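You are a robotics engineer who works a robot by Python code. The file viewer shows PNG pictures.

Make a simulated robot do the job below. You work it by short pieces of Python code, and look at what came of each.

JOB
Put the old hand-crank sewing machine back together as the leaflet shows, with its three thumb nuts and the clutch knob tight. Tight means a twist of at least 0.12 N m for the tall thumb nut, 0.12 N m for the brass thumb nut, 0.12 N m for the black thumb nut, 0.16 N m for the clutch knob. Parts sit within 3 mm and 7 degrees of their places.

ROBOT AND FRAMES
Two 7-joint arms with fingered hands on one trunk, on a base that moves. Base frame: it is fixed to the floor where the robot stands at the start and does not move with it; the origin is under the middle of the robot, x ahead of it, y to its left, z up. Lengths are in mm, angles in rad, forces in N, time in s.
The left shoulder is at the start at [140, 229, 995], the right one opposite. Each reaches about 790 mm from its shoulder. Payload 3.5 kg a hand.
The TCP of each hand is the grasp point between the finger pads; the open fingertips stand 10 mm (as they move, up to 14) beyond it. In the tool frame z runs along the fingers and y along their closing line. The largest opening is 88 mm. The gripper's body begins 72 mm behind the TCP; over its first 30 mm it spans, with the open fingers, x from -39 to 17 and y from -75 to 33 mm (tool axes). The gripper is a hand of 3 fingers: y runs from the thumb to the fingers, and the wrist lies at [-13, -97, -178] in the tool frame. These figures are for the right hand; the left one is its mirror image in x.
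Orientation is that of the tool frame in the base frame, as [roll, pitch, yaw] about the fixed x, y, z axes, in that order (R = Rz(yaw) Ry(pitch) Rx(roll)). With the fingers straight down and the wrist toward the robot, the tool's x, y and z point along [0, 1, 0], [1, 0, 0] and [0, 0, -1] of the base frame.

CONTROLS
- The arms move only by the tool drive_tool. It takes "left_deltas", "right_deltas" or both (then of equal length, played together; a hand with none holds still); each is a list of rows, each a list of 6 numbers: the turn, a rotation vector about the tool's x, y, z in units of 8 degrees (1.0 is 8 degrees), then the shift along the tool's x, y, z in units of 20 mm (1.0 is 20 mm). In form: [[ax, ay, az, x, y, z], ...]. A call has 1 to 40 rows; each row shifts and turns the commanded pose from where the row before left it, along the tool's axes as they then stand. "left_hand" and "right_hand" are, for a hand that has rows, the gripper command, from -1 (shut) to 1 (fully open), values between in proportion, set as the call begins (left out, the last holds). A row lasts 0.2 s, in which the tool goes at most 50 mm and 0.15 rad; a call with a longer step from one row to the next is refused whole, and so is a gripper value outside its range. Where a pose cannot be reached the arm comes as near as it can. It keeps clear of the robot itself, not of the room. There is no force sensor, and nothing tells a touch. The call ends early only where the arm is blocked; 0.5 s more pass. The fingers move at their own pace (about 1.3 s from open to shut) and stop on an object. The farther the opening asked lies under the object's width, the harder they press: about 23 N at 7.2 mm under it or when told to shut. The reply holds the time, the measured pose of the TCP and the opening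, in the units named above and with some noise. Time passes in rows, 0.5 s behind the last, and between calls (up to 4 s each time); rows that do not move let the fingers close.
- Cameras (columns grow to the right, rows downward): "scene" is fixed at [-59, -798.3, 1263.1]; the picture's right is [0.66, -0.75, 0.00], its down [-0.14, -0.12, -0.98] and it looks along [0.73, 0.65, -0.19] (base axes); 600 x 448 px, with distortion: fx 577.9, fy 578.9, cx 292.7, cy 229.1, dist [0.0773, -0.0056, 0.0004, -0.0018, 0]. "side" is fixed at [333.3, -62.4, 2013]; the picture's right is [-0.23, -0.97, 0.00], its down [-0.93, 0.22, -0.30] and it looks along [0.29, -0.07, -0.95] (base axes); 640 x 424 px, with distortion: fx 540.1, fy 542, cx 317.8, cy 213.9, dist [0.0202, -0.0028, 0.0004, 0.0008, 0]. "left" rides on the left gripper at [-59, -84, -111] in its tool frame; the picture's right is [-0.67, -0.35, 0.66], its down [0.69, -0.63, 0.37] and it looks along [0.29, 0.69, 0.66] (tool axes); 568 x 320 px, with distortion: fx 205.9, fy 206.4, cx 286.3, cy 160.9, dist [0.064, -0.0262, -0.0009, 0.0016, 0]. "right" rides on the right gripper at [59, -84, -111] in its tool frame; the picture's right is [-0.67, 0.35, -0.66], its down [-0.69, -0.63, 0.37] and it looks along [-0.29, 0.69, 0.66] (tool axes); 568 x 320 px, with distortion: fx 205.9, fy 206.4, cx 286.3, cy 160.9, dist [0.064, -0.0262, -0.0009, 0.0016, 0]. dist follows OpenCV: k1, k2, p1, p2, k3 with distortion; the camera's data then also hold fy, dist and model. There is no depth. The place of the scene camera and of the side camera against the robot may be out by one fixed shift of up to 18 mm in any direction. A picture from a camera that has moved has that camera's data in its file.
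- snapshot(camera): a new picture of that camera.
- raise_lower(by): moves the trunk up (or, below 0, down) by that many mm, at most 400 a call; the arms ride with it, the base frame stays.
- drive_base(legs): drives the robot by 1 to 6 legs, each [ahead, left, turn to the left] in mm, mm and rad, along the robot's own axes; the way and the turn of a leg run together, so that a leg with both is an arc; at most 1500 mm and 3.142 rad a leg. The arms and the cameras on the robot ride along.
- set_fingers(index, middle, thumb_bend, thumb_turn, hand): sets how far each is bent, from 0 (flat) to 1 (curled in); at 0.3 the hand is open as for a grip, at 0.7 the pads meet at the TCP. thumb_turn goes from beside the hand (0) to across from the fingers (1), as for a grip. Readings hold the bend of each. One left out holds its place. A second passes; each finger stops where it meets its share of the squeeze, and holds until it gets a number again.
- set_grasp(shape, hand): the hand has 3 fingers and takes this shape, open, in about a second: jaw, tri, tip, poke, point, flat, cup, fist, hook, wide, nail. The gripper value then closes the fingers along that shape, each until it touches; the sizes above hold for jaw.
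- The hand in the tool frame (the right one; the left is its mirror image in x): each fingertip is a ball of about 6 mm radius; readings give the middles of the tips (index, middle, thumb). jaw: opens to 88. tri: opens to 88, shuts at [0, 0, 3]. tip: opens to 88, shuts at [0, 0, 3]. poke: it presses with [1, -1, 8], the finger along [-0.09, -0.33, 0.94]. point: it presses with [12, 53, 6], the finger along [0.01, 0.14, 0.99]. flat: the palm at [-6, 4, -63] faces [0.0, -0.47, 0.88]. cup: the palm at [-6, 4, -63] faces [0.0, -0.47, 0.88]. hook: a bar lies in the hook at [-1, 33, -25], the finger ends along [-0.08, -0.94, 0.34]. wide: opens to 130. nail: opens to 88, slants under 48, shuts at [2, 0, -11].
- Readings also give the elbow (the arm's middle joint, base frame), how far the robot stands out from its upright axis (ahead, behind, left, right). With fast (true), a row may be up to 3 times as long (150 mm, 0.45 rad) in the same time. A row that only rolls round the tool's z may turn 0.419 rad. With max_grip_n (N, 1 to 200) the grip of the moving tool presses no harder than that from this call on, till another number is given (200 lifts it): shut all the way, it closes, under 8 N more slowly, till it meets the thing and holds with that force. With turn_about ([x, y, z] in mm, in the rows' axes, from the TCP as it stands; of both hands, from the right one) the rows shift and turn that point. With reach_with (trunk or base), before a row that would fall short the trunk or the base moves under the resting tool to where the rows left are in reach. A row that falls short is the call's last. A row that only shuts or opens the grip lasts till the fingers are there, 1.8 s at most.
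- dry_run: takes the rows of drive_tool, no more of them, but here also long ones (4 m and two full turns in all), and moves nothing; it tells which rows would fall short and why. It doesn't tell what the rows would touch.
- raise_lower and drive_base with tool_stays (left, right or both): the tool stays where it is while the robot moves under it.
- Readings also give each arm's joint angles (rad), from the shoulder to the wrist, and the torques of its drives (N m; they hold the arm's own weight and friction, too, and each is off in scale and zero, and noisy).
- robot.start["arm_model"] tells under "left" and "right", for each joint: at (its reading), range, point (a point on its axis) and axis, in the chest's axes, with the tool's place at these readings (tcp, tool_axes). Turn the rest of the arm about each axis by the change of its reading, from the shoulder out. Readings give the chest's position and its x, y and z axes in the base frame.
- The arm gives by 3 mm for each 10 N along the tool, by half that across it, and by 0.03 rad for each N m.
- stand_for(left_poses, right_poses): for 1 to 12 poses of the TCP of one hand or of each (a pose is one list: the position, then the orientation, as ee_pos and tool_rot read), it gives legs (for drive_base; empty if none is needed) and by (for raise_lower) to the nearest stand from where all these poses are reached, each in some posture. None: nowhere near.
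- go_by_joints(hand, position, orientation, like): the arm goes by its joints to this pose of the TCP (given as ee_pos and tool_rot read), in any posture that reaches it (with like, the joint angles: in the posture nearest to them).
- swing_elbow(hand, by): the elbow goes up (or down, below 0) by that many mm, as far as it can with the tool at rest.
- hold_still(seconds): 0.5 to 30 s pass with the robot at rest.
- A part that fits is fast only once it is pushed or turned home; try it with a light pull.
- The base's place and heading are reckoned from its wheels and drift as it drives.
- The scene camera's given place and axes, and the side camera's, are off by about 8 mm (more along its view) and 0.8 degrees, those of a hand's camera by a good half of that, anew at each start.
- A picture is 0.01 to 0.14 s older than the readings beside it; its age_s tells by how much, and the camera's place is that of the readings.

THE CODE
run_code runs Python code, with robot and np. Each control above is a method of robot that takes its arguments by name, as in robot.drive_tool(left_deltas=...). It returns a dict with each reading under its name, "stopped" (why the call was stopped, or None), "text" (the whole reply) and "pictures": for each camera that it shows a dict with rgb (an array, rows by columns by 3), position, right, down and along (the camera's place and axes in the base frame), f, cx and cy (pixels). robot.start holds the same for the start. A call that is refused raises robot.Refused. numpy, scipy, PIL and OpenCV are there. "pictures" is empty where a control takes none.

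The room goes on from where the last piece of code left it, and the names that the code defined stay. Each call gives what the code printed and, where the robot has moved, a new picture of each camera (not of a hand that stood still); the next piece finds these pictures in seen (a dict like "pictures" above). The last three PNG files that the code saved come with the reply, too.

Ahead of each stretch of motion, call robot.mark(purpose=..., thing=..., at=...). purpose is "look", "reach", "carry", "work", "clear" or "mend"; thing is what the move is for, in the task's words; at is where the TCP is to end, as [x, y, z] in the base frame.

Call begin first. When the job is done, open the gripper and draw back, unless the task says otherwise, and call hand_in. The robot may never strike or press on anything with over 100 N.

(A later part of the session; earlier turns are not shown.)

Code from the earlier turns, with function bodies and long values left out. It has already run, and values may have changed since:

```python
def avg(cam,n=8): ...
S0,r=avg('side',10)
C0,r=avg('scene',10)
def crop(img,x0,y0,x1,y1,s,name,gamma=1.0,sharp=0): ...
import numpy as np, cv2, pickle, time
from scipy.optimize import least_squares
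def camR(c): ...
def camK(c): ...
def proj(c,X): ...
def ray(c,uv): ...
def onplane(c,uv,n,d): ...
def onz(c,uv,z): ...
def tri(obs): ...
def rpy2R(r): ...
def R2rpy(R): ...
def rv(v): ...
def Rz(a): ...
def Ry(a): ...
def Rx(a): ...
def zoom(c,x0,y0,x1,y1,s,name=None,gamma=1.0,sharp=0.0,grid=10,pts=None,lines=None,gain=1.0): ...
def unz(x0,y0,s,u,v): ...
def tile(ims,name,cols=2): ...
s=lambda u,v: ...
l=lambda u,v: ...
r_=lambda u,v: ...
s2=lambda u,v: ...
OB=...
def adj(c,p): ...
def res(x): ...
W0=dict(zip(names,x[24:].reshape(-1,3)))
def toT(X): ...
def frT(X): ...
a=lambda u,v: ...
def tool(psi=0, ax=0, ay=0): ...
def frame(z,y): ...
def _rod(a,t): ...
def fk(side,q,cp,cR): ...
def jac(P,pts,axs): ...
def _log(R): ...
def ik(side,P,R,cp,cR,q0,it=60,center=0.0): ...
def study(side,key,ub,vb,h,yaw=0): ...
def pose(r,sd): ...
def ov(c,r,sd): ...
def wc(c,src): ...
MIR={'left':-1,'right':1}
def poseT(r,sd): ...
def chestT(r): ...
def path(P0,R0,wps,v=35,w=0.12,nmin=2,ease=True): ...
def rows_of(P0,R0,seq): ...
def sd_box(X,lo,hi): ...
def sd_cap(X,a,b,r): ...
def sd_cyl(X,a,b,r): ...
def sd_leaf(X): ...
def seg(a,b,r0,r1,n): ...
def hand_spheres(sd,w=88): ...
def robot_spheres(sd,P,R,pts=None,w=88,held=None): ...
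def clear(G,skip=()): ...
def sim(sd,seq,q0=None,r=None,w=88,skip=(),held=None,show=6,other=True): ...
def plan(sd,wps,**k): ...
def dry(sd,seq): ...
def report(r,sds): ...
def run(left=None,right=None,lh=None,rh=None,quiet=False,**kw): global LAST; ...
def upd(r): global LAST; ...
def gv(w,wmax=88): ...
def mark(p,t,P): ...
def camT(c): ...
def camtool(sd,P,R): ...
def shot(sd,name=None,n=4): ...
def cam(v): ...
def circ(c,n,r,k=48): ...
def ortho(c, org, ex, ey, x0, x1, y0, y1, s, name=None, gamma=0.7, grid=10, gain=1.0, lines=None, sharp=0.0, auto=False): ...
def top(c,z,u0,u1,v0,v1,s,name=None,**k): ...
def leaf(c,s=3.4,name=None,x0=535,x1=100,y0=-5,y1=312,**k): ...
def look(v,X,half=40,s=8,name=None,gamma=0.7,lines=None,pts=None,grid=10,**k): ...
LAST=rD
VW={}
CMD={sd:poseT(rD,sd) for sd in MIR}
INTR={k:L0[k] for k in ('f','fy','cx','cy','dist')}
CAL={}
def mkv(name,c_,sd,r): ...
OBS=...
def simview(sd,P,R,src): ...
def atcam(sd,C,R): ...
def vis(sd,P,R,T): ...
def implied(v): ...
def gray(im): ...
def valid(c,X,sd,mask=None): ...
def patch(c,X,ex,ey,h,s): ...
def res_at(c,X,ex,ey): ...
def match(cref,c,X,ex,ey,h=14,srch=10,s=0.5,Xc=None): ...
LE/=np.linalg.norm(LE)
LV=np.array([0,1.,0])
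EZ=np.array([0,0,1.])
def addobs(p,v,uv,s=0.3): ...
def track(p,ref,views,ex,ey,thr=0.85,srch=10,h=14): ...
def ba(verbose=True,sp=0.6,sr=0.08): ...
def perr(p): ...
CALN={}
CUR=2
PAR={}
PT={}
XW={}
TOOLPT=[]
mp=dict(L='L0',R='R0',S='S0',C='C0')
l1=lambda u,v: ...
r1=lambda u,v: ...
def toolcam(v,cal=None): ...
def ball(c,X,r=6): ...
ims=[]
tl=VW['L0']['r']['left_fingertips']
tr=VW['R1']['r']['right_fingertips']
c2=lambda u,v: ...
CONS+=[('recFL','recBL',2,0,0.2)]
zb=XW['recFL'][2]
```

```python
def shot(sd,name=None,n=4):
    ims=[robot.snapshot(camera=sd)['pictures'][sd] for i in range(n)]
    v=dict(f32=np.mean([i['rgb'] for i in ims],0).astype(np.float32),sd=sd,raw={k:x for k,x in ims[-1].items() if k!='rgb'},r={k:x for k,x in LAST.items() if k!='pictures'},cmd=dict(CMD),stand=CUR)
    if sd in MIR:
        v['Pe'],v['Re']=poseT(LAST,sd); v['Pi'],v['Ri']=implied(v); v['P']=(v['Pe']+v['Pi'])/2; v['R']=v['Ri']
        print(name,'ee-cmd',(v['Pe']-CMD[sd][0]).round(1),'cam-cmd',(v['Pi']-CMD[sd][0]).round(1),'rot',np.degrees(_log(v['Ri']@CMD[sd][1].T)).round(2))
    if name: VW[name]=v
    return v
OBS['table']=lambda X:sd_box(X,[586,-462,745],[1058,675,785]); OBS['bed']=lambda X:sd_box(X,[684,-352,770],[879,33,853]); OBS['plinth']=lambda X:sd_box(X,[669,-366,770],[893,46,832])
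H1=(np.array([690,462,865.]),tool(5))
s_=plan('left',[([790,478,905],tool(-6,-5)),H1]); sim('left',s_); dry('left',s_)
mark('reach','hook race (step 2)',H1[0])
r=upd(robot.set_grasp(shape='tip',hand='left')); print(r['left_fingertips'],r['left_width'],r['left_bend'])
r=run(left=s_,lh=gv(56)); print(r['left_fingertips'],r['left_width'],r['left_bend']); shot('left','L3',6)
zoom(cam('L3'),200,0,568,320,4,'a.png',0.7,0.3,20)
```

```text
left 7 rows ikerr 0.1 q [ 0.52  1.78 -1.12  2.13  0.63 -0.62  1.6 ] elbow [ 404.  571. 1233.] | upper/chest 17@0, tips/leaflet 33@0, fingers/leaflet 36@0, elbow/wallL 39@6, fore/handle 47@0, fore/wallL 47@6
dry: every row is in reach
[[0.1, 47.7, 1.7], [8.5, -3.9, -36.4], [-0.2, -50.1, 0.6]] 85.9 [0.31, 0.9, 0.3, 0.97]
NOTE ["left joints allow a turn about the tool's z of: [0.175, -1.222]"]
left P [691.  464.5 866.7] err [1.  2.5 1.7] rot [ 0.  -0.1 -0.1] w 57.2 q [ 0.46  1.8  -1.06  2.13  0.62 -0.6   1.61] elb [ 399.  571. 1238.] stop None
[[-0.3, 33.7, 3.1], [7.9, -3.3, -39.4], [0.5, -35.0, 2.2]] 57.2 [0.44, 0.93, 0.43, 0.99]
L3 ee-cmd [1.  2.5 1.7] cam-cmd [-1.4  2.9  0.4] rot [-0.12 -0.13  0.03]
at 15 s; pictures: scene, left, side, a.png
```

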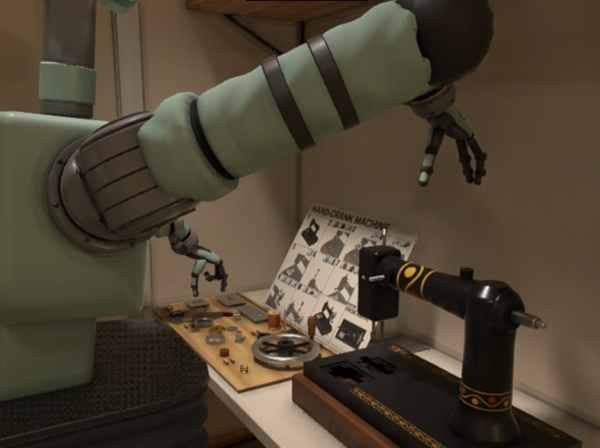

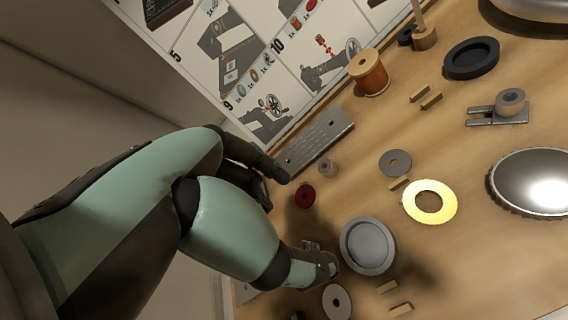

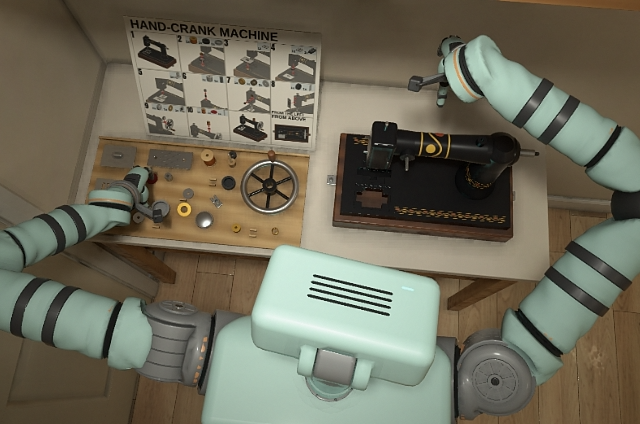

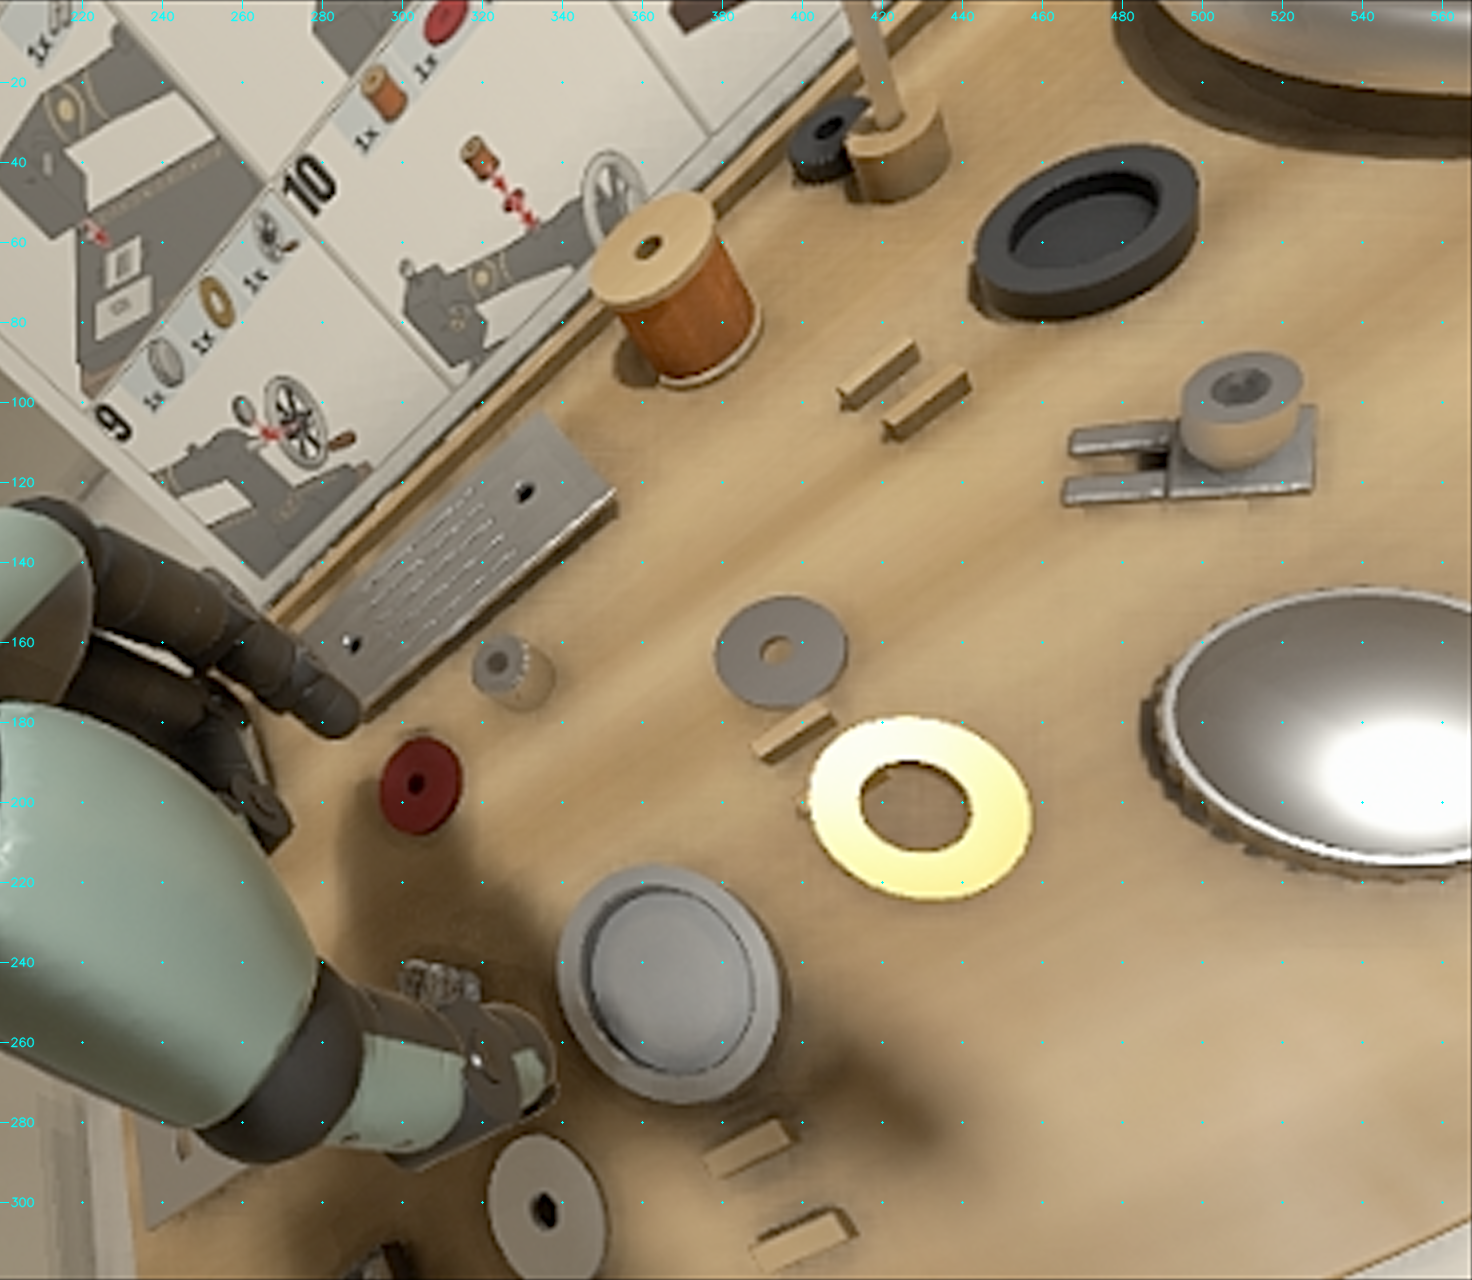

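```python
lib5=r'''
from scipy.ndimage import map_coordinates, gaussian_filter1d
def edges(c,X,rng=3.0,sign=0,thr=1.5,closed=True):
    # sub-pixel edge search along the normals of the projected curve X (n,3); returns points, normals, strength
    U=proj(c,X); Tn=np.gradient(U,axis=0); Tn/=np.linalg.norm(Tn,axis=1,keepdims=True)+1e-9; N=np.c_[Tn[:,1],-Tn[:,0]]
    if closed and ((U-U.mean(0))*N).sum()<0: N=-N
    t=np.arange(-rng-1,rng+1.01,0.125); im=c['f32']; pr=0
    for k in (-0.7,0,0.7):
        Q=U[:,None]+t[None,:,None]*N[:,None]+k*Tn[:,None]
        pr=pr+cv2.remap(im,Q[...,0].astype(np.float32),Q[...,1].astype(np.float32),cv2.INTER_CUBIC)/3
    g=gaussian_filter1d(pr,3.0,axis=1,order=1)*8
    m=np.linalg.norm(g,axis=2)/1.73
    if sign: m=m*(np.sign(g.sum(2))==sign)
    m=m*np.exp(-0.5*(t/(rng*1.2))**2); m[:,np.abs(t)>rng]=0
    j=m.argmax(1); s=m[np.arange(len(U)),j]; H,W=im.shape[:2]
    ok=(s>thr)&(np.abs(t[j])<rng-0.1)&(U[:,0]>2)&(U[:,0]<W-3)&(U[:,1]>2)&(U[:,1]<H-3)
    return U+t[j][:,None]*N,N,ok
def efit(model,x0,cams,sig=None,rngs=(3,2,1.5),mask=None,verbose=True,thr=1.5):
    # model(x,c) -> list of curves or (curve,sign); cams: list of camera dicts; sig: prior sigmas
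    x0=np.array(x0,float); x=x0.copy(); sig=np.full(len(x),20.) if sig is None else np.array(sig,float)
    cv=lambda L:L[0] if isinstance(L,tuple) else L
    for rg in rngs:
        D=[]
        for c in cams:
            d=[]
            for L in model(x,c):
                E,N,ok=edges(c,cv(L),rg,L[1] if isinstance(L,tuple) else 0,thr,closed=True)
                if c.get('mask') is not None:
                    ui=np.clip(E.round().astype(int),0,[c['mask'].shape[1]-1,c['mask'].shape[0]-1]); ok&=c['mask'][ui[:,1],ui[:,0]]==0
                d.append((E,N,ok))
            D.append(d)
        def f(x,pri=True):
            o=[]
            for c,d in zip(cams,D):
                for L,(E,N,ok) in zip(model(x,c),d): o.append((((proj(c,cv(L))-E)*N).sum(1))[ok]/0.4*c.get('w',1))
            return np.concatenate(o+([(x-x0)/sig*2] if pri else []))
        def loss(z):
            n=len(z)-len(x); r=np.empty((3,len(z))); r[0]=np.log1p(z); r[1]=1/(1+z); r[2]=-1/(1+z)**2; r[0,n:]=z[n:]; r[1,n:]=1; r[2,n:]=0; return r
        s=least_squares(f,x,loss=loss,diff_step=None,x_scale=np.minimum(sig,1)); x=s.x
    e=f(x,False)*0.4
    if verbose:
        try: sd_=np.sqrt(np.diag(np.linalg.inv(s.jac.T@s.jac)))*2
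        except Exception: sd_=None
        print('fit',x,'+-',sd_,'n',len(e),'med px %.2f'%np.median(np.abs(e)))
    return x
def arc(c,n,r,cam_=None,side=0,k=48,frac=0.45):
    # circle, or only the part nearest to (side=1) / farthest from (side=-1) the camera
    if not side: return circ(c,n,r,k)
    n=np.array(n,float); n/=np.linalg.norm(n); a=cam_['position']-np.array(c,float); a-=n*(a@n); a*=side/np.linalg.norm(a); b=np.cross(n,a)
    t=np.linspace(-np.pi*frac,np.pi*frac,k//2); return np.array(c,float)+r*(np.outer(np.cos(t),a)+np.outer(np.sin(t),b))
def sil(a,b,r,cam_,k=10):
    a=np.array(a,float);b=np.array(b,float); n=(b-a)/np.linalg.norm(b-a); d=cam_['position']-a; d-=n*(d@n); L=np.linalg.norm(d); d/=L; e=np.cross(n,d)
    t=np.linspace(0.08,0.92,k)[:,None]; return [a+(b-a)*t+r*(d*r/L+sg*e*np.sqrt(max(1-(r/L)**2,0))) for sg in (1,-1)]
def line(a,b,k=14,m=0.08): a=np.array(a,float);b=np.array(b,float); return a+(b-a)*np.linspace(m,1-m,k)[:,None]
def poly(Ps,k=14,closed=True):
    Ps=list(Ps); return [line(a,b,k) for a,b in zip(Ps,Ps[1:]+Ps[:1] if closed else Ps[1:])]
def rect(c,hu,hv,yaw=0,R=None):
    R=Rz(yaw) if R is None else R
    return [np.array(c,float)+R@np.array([a*hu,b*hv,0]) for a,b in ((-1,-1),(1,-1),(1,1),(-1,1))]
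def show(model,x,cams,X,half=40,s=8,name='a.png',gamma=0.7,cols=2,both=False,**k):
    ims=[]
    for c in cams:
        h=half if np.isscalar(half) else half[len(ims)//(2 if both else 1)]; ss=s*(half if np.isscalar(half) else half[0])/h
        if both: ims.append(look(c,X,h,ss,None,gamma,**k))
        ims.append(look(c,X,h,ss,None,gamma,[L[0] if isinstance(L,tuple) else L for L in model(x,c)],**k))
    tile(ims,name,cols)
def handmask(v,pad=1.0):
    if isinstance(v,str): v=VW[v]
    sd=v['sd']; c=toolcam(v); m=np.zeros((320,568),np.uint8); G=hand_spheres(sd,v['r'][sd+'_width'])
    for k in ('tips','fingers','palm'):
        for g in G[k]:
            if (g[:3]-c['position'])@c['along']>g[3]+10: cv2.fillPoly(m,[proj(c,ball(c,g[:3],g[3]*pad)).clip(-2000,2000).astype(np.int32)],1)
    return m
def tracklf(vn,h=14):
    n=0; c=cam(vn); m=handmask(vn,1.3)
    for p in PT:
        if not p.startswith('lf') or p not in XW: continue
        X=XW[p]; K=np.array([X+a*h*LV+b*h*LE for a in(-1,0,1) for b in(-1,0,1)])
        if not valid(c,K,None).all() or res_at(c,X,LV,LE)>4: continue
        U=proj(c,K).round().astype(int)
        if m[U[:,1],U[:,0]].any(): continue
        ref=list(PT[p])[0]; cr=cam(ref); Xr=onplane(cr,PT[p][ref][0],np.cross(LV,LE),X@np.cross(LV,LE))
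        uv,sc=match(cr,c,Xr,LV,LE,h,7)
        if uv is not None and sc>0.9: addobs(p,vn,uv,0.25); n+=1
    print(vn,'leaflet patches',n)
'''
open('lib5.py','w').write(lib5); exec(lib5)
tracklf('L3')
l3=lambda u,v: unz(200,0,4,u,v)
for n,uv in dict(spool=l3(649,248),felt=l3(416,783),discB=l3(775,649),discA=l3(545,1209),washer=l3(916,804),riv1=l3(350,644),riv2=l3(523,492)).items(): addobs(n,'L3',uv,0.5)
addobs('riv1','LB',[442,315.5],1.0); addobs('riv2','LB',[516.3,243.3],1.0)
ba()
for n in ('spool','felt','discA','discB','washer','riv1','riv2','boardFR','race'): perr(n)
for n in ('LA','LB','L3'): v=VW[n]; print(n,'ee-mean',v['Pe']-v['P'],'corr',PAR['v_'+n][:3])
m_cup=lambda x,c:[circ(x[:3],EZ,x[3]),circ(x[:3],EZ,x[4])]
cs_=[cam(n) for n in ('L3','L1','R0','L0')]
xr=efit(m_cup,[*XW['race'],21.5,16.5],cs_); show(m_cup,xr,cs_,xr[:3],[40,20,20,14],8,'a.png')
tile([top('L3',XW['discA'][2],610,830,280,540,5.5)],'b.png',1)
```

```text
L3 leaflet patches 35
m_left [ 2.71 13.7   4.65  0.27 -0.05  0.12] +- [0.64 0.62 0.78 0.08 0.08 0.1 ]
m_right [-3.96 -1.61 -3.23 -0.11  0.14 -0.39] +- [0.7  0.72 0.82 0.1  0.09 0.12]
f_side [-19.62   8.96  -0.33  -0.35   0.09  -0.39] +- [2.08 2.27 1.48 0.09 0.1  0.11]
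f_scene [-9.85 14.23 -0.65 -0.27 -0.47 -1.  ] +- [2.37 2.08 2.11 0.08 0.09 0.11]
s_0 [-3.18  0.05 -0.   -0.    0.   -0.11] +- [1.02 1.29 0.05 0.   0.   0.1 ]
s_1 [-2.1   0.69 -0.   -0.    0.   -0.09] +- [0.75 1.03 0.05 0.   0.   0.08]
{'C0': (153, 0.13), 'L0': (100, 0.1), 'L1': (159, 0.08), 'L2': (153, 0.08), 'L3': (42, 0.11), 'LA': (88, 0.17), 'LB': (71, 0.1), 'R0': (160, 0.12), 'R1': (33, 0.1), 'R2': (24, 0.12), 'S0': (190, 0.13)}
view corr rms [0.22 0.35 0.33 0.02 0.02 0.02]
spool [805.2 360.6 825.1] +- [1.  0.7 1.2] {'L0': [-0.1, -0.2], 'R0': [-0.1, -0.0], 'S0': [-0.0, -0.0], 'C0': [-0.1, 0.4], 'L1': [0.2, 0.0], 'L3': [-0.2, -0.1]}
felt [748.6 493.8 788.8] +- [1.2 1.1 1.5] {'L0': [-0.2, 0.0], 'R0': [0.1, -0.1], 'S0': [0.0, -0.1], 'C0': [0.1, -0.1], 'L3': [0.3, 0.2]}
discA [648.7 506.3 788.5] +- [0.9 1.  1.3] {'L0': [-0.4, -0.1], 'R0': [-0.1, 0.1], 'S0': [0.7, 0.2], 'C0': [0.1, -0.0], 'L3': [-0.1, 0.1]}
discB [718.7 400.  788.5] +- [0.9 0.8 1.3] {'L0': [-0.3, 0.0], 'R0': [0.0, -0.2], 'S0': [0.1, -0.2], 'C0': [0.0, -0.0], 'L1': [-0.3, -0.3], 'L3': [0.5, 0.4]}
washer [676.4 400.9 794.8] +- [0.9 0.8 1.5] {'L0': [0.0, -0.3], 'R0': [-0.2, -0.2], 'S0': [0.3, 0.1], 'C0': [-0.9, 0.5], 'L1': [0.2, -0.1], 'L3': [-0.2, -0.1]}
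riv1 [799.7 491.  798.1] +- [1.1 0.9 1.3] {'L0': [0.3, 0.1], 'R0': [0.1, -0.6], 'S0': [0.5, 0.5], 'L3': [0.1, -0.3], 'LB': [-0.7, 0.6]}
riv2 [798.6 420.8 798.2] +- [1.  0.8 1.3] {'L0': [0.1, 0.1], 'R0': [-0.4, 0.1], 'S0': [0.4, 0.7], 'L3': [-0.1, -0.2], 'LB': [-0.6, -0.2]}
boardFR [603.7 120.9 784.5] +- [0.9 0.9 1.4] {'L0': [-0.4, -0.9], 'R0': [-0.0, 0.2], 'S0': [-0.0, -0.1], 'C0': [-0.4, 0.0]}
race [672.6 457.9 795.1] +- [1.1 1.2 1.6] {'L0': [-0.7, 0.0], 'R0': [0.1, 0.2], 'S0': [0.0, 0.4], 'C0': [-0.0, -0.1]}
LA ee-mean [-0.48 -0.96  0.32] corr [ 0.2  -0.47  0.19]
LB ee-mean [ 0.37 -0.88 -0.62] corr [-0.35  0.87  0.03]
L3 ee-mean [ 1.22 -0.19  0.63] corr [-0.19 -0.22  0.45]
fit [673.17 458.29 794.    21.98  17.8 ] +- [0.23 0.3  0.78 0.16 0.15] n 326 med px 0.28
at 15 s; pictures: a.png, b.png
```

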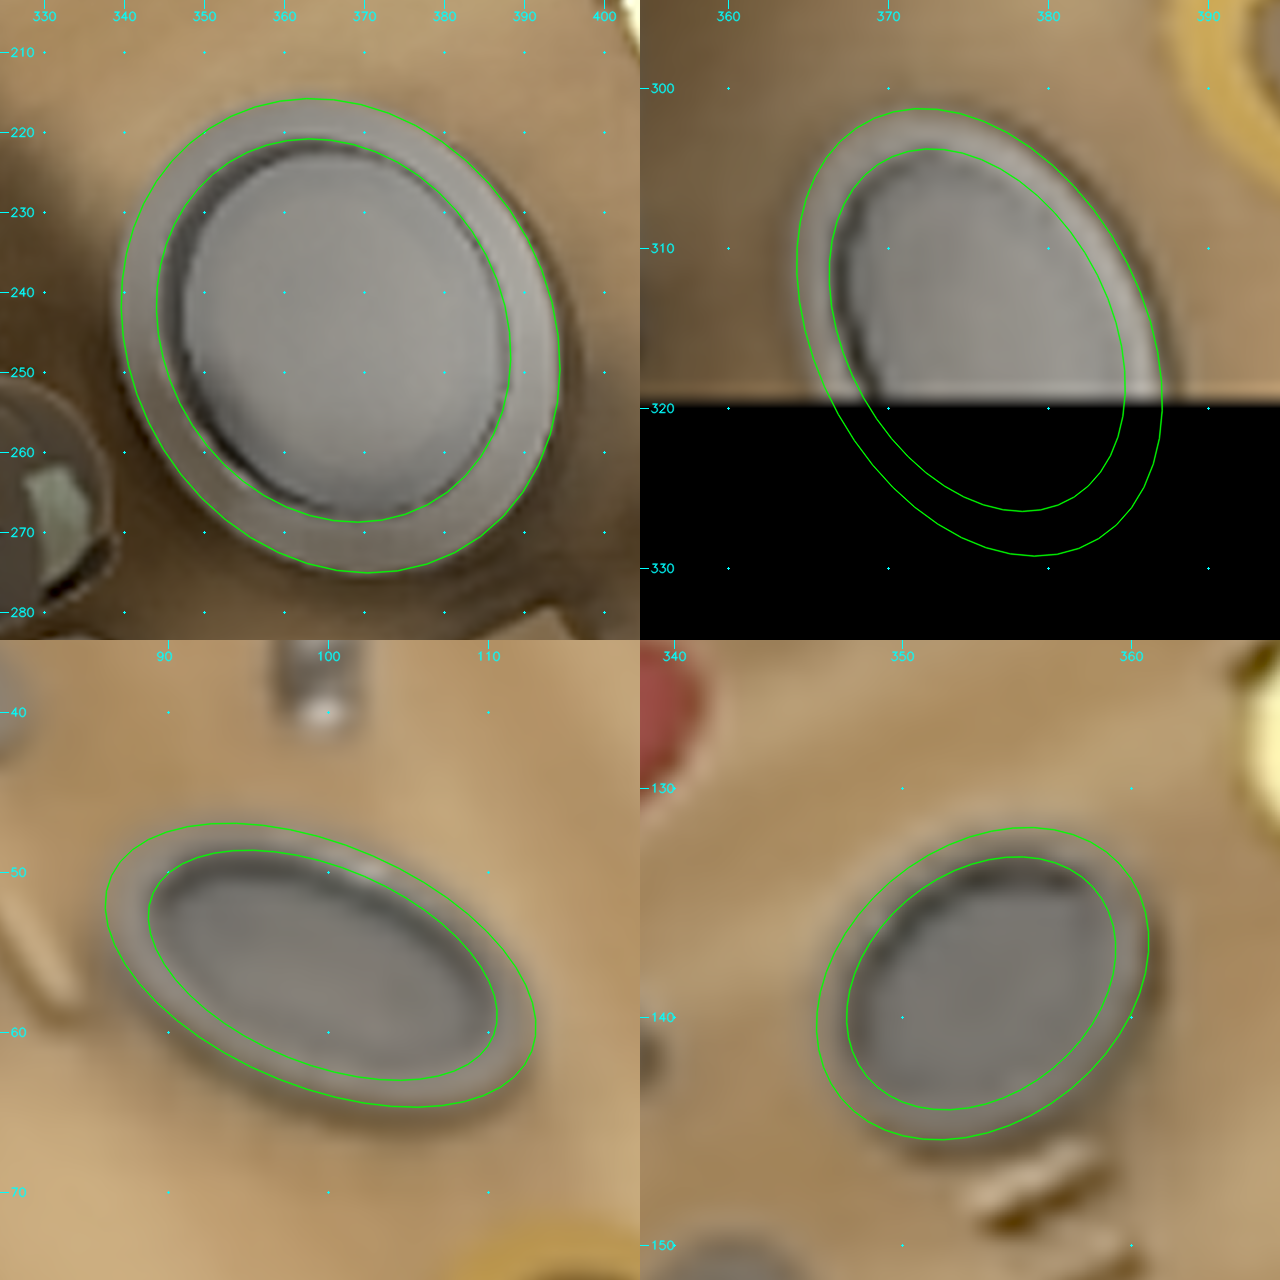

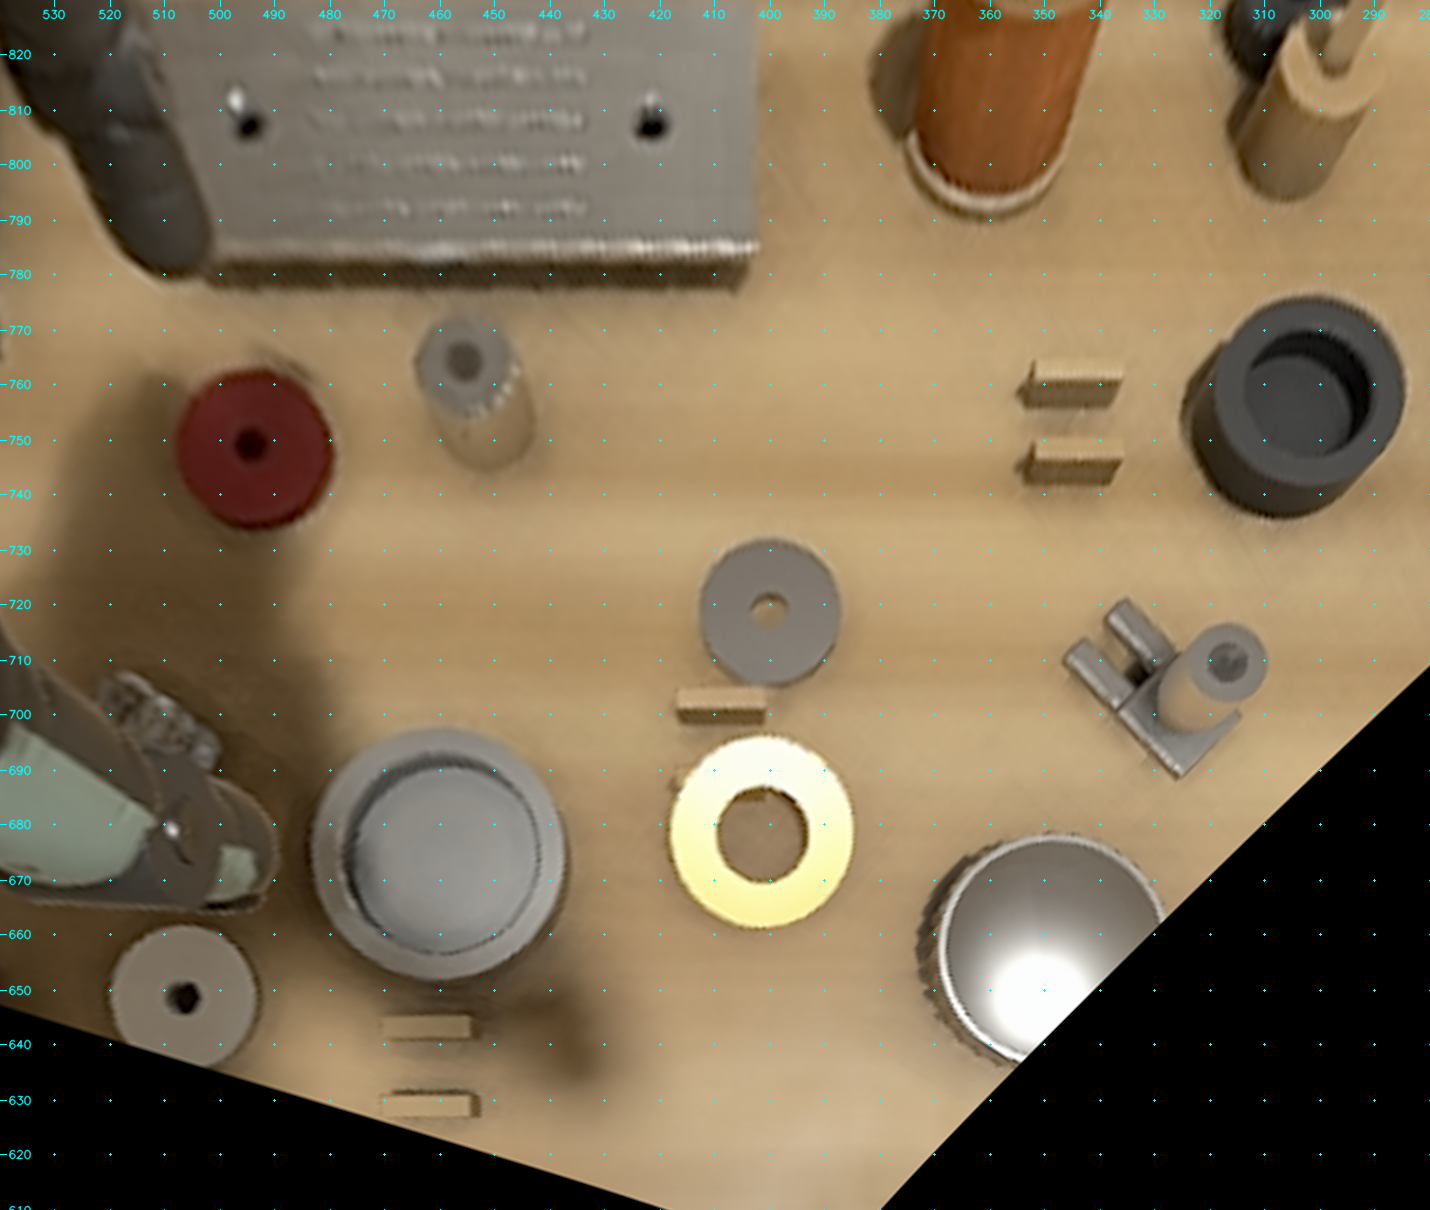

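```python
BIAS={'left':np.array([-0.5,2.4,1.2]),'right':np.zeros(3)}
def actual(sd):
    return poseT(LAST,sd)
def go(sd,wps,g=None,v=35,w=0.12,check=True,skip=(),held=None,wd=None,minclear=3,**kw):
    wps=[(np.array(P,float)-BIAS[sd],R) for P,R in wps]
    s_=plan(sd,wps,v=v,w=w)
    if check:
        q,wo,Q=sim(sd,[(P+BIAS[sd],R) for P,R in s_],w=wd or LAST[sd+'_width'],skip=skip,held=held,show=4)
        bad={k:x for k,x in wo.items() if x[0]<minclear and k not in (('upper','chest'),)}
        if bad: print('NOT RUN, too near:',bad); return None
        t=robot.dry_run(**{sd+'_deltas':rows_of(*CMD[sd],s_)[:40]})['text'].split('\n')[0]
        if 'every row is in reach' not in t: print('NOT RUN:',t); return None
    return run(**{sd:s_,sd[0]+'h':g},**kw)
def setbias(v,k=1.0):
    v=VW[v] if isinstance(v,str) else v; sd=v['sd']; b=v['P']+v.get('dP',0)-v['cmd'][sd][0]; BIAS[sd]=BIAS[sd]*(1-k)+k*b; print('bias',BIAS[sd].round(1))
def tipsW(v):
    v=VW[v] if isinstance(v,str) else v; return v['P']+v.get('dP',0)+np.array(v['r'][v['sd']+'_fingertips'])@(v.get('dR',np.eye(3))@v['R']).T
RACE=xr[:3].copy()
r=go('left',[([RACE[0]+1,RACE[1],835],tool(-35)),([RACE[0],RACE[1],808],tool(-45))],g=gv(53))
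shot('left','L4'); c=cam('L4'); c['mask']=handmask('L4')
x=efit(m_cup,xr,[c],[5,5,5,.05,.05]); print(tipsW('L4'))
look('L4',RACE,70,8,'a.png',0.6,m_cup(x,c)+[ball(c,t) for t in tipsW('L4')])
tile([look('C0',RACE,25,14,None,0.7,[circ(RACE,EZ,22),circ([*RACE[:2],785],EZ,22)]),look('C0',RACE,25,14,None,0.7)],'b.png')
```

```text
left 9 rows ikerr 0.2 q [ 0.47  1.64 -1.14  1.76  2.56 -0.38 -1.23] elbow [ 414.  572. 1190.] | fore/handle -1@8, tips/table 14@8, upper/chest 18@4, fingers/table 19@8
NOT RUN, too near: {('fore', 'handle'): (-0.9721382478909675, 8)}
L4 ee-cmd [1.  2.5 1.7] cam-cmd [-1.4  2.9  0.4] rot [-0.12 -0.13  0.03]
fit [673.15 458.3  794.61  21.98  17.8 ] +- [0.25 0.27 0.98 0.05 0.05] n 98 med px 0.23
[[723.41 467.32 863.04]
 [685.74 472.34 905.44]
 [654.91 462.1  863.79]]
at 15 s; pictures: a.png, b.png
```

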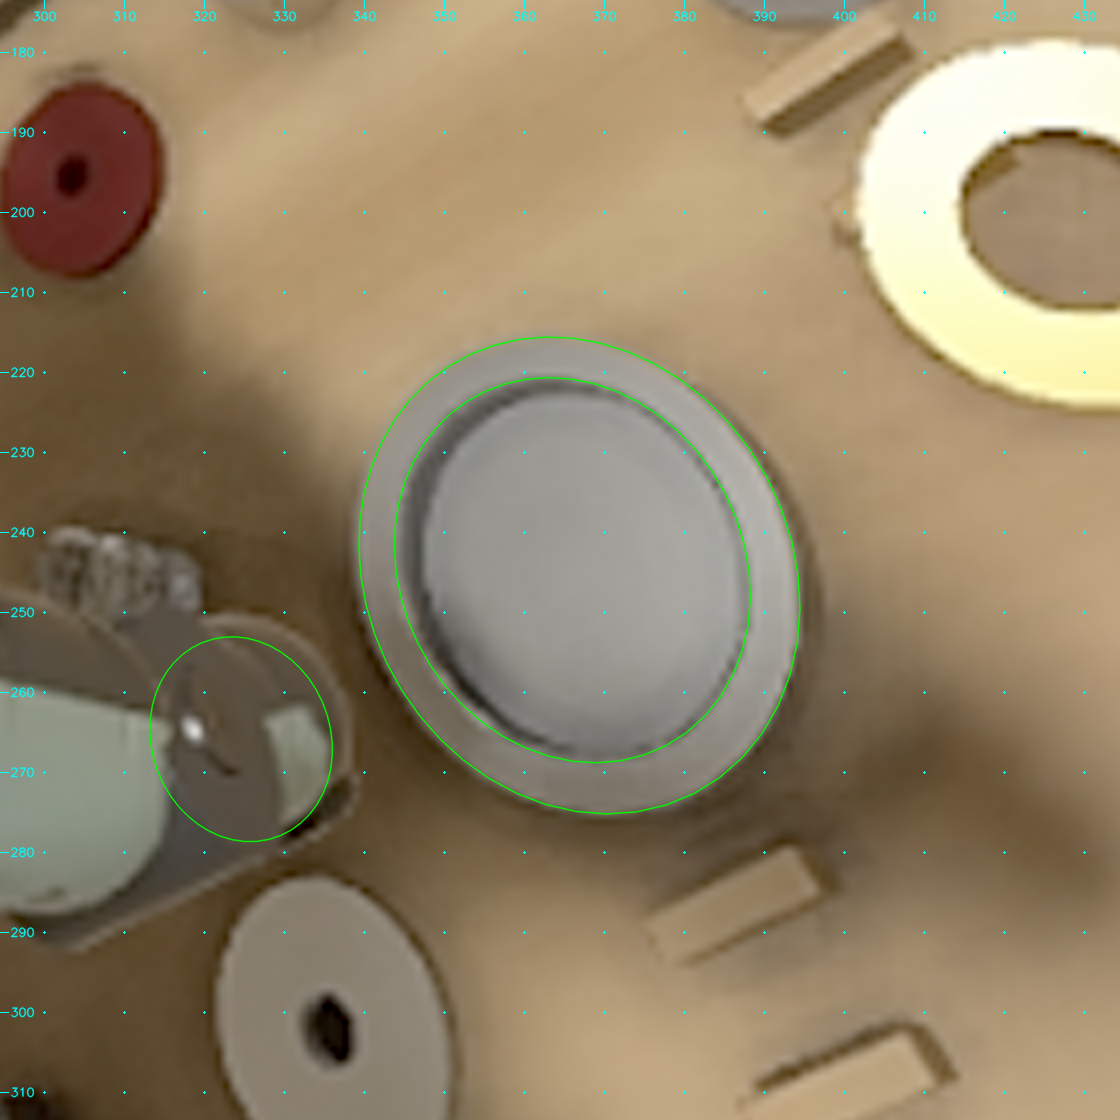

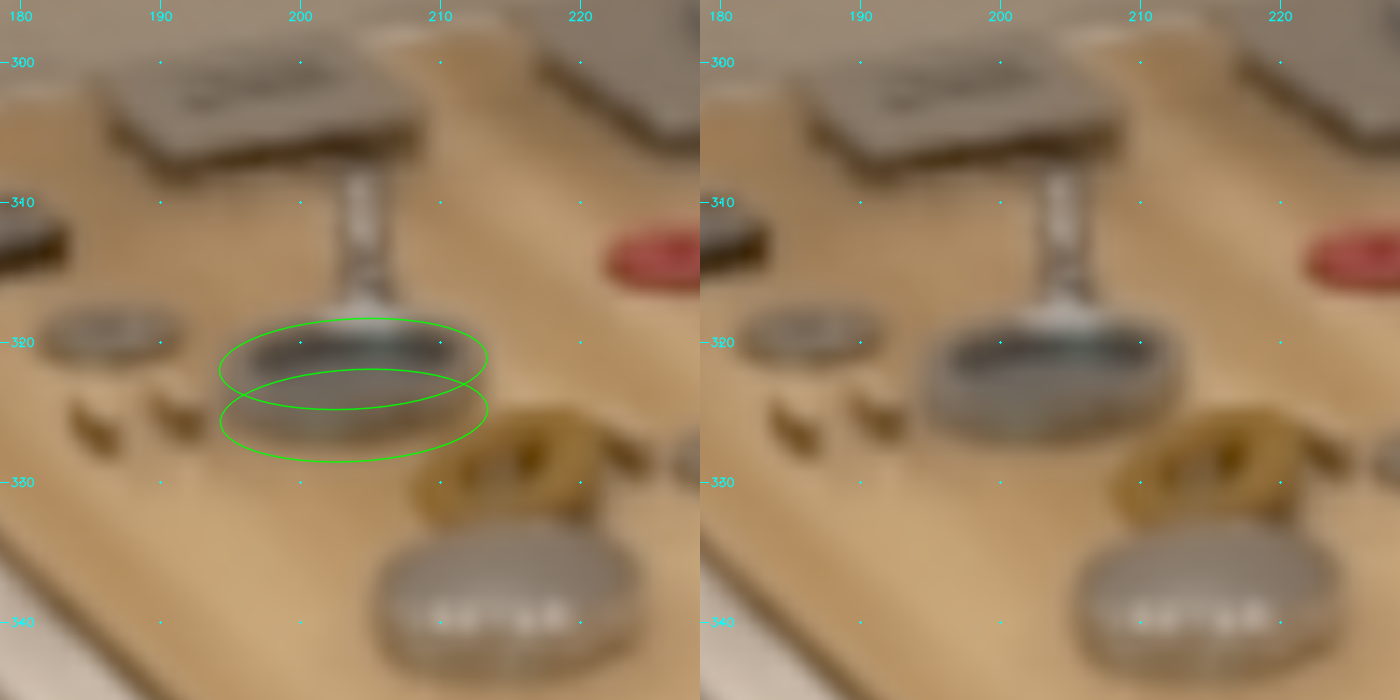

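```python
del VW['L4']
tile([zoom(cam('S0'),0,235,60,335,7,None,0.6),zoom(cam('C0'),35,180,135,280,7,None,0.6)],'a.png')
c=cam('C0')
for v_ in (620,635,650,680): print(v_,onplane(c,[49,227],LV,v_),onplane(c,[97,222],LV,v_))
def swing(sd,q,dz,P,R,r=None):
    cp,cR=chestT(r or LAST); q=np.array(q,float); z0=fk(sd,q,cp,cR)[2][3][2]
    for i in range(400):
        p,A,pts,axs=fk(sd,q,cp,cR); n=np.linalg.svd(jac(p,pts,axs))[2][-1]
        dzq=(fk(sd,q+1e-3*n,cp,cR)[2][3][2]-pts[3][2])/1e-3; rem=z0+dz-pts[3][2]
        if abs(rem)<1: break
        q=ik(sd,P,R,cp,cR,q+n*np.clip(rem/dzq,-0.03,0.03),5)[0]
    return q
for dz in (-80,-160,-220,-260):
    q=swing('left',LAST['left_joint angles'],dz,*CMD['left']); print(dz,q,fk('left',q,*chestT(LAST))[2][3])
    s_=plan('left',[([RACE[0]+1,RACE[1],835],tool(-35)),([RACE[0],RACE[1],795],tool(-45))]); q,_,_=sim('left',s_,q,skip=('table',),show=3)
    s_=path(*s_[-1],[([RACE[0],RACE[1]-20,880],tool(-45)),([700,100,910],tool(-80)),([726,-35,890],tool(-90)),([726,-35,845],tool(-90))]); q,_,Q=sim('left',s_,q,skip=('table','bed'),show=3,w=44); print(Q.min(0),Q.max(0))
```

```text
620 [ 378.07  620.   1017.03] [ 479.85  620.   1020.  ]
635 [ 380.07  635.   1014.37] [ 482.96  635.   1017.37]
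650 [ 382.07  650.   1011.7 ] [ 486.06  650.   1014.73]
680 [ 386.06  680.   1006.36] [ 492.27  680.   1009.46]
-80 [-0.17  1.51 -0.21  2.09  0.94 -0.85  1.19] [ 353.23  577.74 1156.3 ]
left 9 rows ikerr 0.1 q [ 0.05  1.45 -0.55  1.71  2.13 -0.59 -0.85] elbow [ 378.  573. 1132.] | elbow/handle -14@8, fore/handle -13@8, upper/handle -6@8
left 19 rows ikerr 0.1 q [ 1.01  0.41 -1.06  1.52  1.58 -1.18 -0.12] elbow [ 612.  320. 1030.] | palm/head -13@16, fore/handle -8@0, flange/head -6@16
[-0.    0.41 -1.06  1.52  1.58 -1.25 -0.82] [ 1.09  1.71 -0.46  2.16  2.22 -0.54  0.13]
-160 [-0.22  1.2   0.03  2.08  1.06 -1.11  0.94] [ 322.45  558.42 1076.54]
left 9 rows ikerr 0.0 q [-0.11  1.21 -0.17  1.7   1.91 -0.9  -0.65] elbow [ 345.  557. 1072.] | elbow/handle -20@6, fore/handle -12@6, upper/handle -12@6
left 19 rows ikerr 0.0 q [ 0.93  0.36 -0.95  1.52  1.54 -1.3  -0.12] elbow [ 598.  312. 1008.] | elbow/handle -21@0, palm/head -13@16, fore/handle -13@0
[-0.2   0.36 -0.95  1.52  1.54 -1.39 -0.6 ] [ 1.    1.43 -0.04  2.15  1.98 -0.89  0.14]
-220 [-0.19  0.95  0.17  2.08  1.1  -1.32  0.79] [ 312.66  526.19 1016.54]
left 9 rows ikerr 0.0 q [-0.13  1.    0.04  1.7   1.8  -1.17 -0.57] elbow [ 331.  531. 1022.] | elbow/handle 10@6, fore/handle 11@6, upper/handle 18@6
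left 19 rows ikerr 0.0 q [ 0.87  0.3  -0.84  1.52  1.5  -1.41 -0.13] elbow [584. 302. 990.] | elbow/handle -17@4, palm/head -13@16, fore/handle -9@4
[-0.18  0.3  -0.84  1.52  1.5  -1.52 -0.51] [ 0.94  1.19  0.14  2.15  1.9  -1.18  0.14]
-260 [-0.15  0.78  0.26  2.09  1.12 -1.48  0.7 ] [314.26 494.06 976.55]
left 9 rows ikerr 0.0 q [-0.11  0.84  0.17  1.7   1.74 -1.37 -0.53] elbow [328. 506. 988.] | upper/chest 20@3, fore/handle 33@8, elbow/handle 34@6
left 19 rows ikerr 0.0 q [ 0.81  0.24 -0.75  1.52  1.46 -1.51 -0.14] elbow [572. 291. 975.] | palm/head -13@16, flange/head -6@16, fingers/head 1@16
[-0.14  0.24 -0.75  1.52  1.46 -1.64 -0.46] [ 0.88  1.03  0.24  2.14  1.87 -1.39  0.15]
at 15 s; pictures: a.png
```

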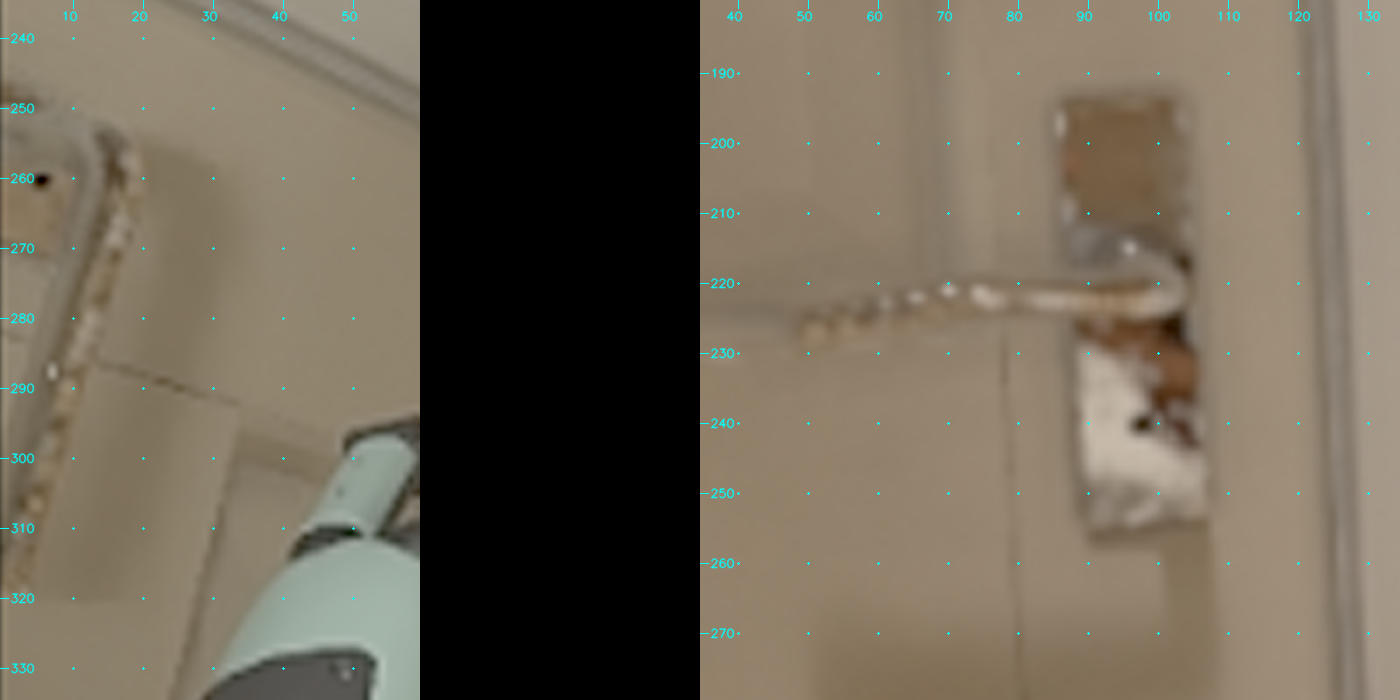

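```python
print(onz(cam('S0'),[15,266],1018),onz(cam('S0'),[4,312],1014))
def boxl(lo,hi):
    P=lambda i,j,k:np.array([(lo,hi)[i][0],(lo,hi)[j][1],(lo,hi)[k][2]],float); L=[]
    for a in (0,1):
        for b in (0,1): L+=[line(P(0,a,b),P(1,a,b),6,0),line(P(a,0,b),P(a,1,b),6,0),line(P(a,b,0),P(a,b,1),6,0)]
    return L
HB=([756,-60,944],[817,-10,1057])
Ls=boxl(*HB)+[line([794,-35,1057],[794,-35,1088],3,0),line([794,-35,944],[794,-35,885],3,0),line([779,-35,944],[779,-35,915],3,0),line([726,-85,1024],[760,-85,1024],3,0),line([786.5,-10,1035],[786.5,5,1035],3,0),line([786.5,-10,965],[786.5,-3,965],3,0)]
tile([look('C0',[786,-35,985],80,4.5,None,0.5,Ls),look('R1',[786,-35,1035],70,5.14,None,0.55,Ls),look('R2',[786,-35,1040],75,4.8,None,0.55,Ls),look('S0',[786,-35,1000],40,9,None,0.55,Ls)],'a.png')
tile([look('L1',[786,-20,950],50,7,None,0.5,Ls),look('L1',[786,-20,950],50,7,None,0.5)],'b.png')
```

```text
[ 472.15  631.33 1018.  ] [ 388.05  631.62 1014.  ]
at 15 s; pictures: a.png, b.png
```

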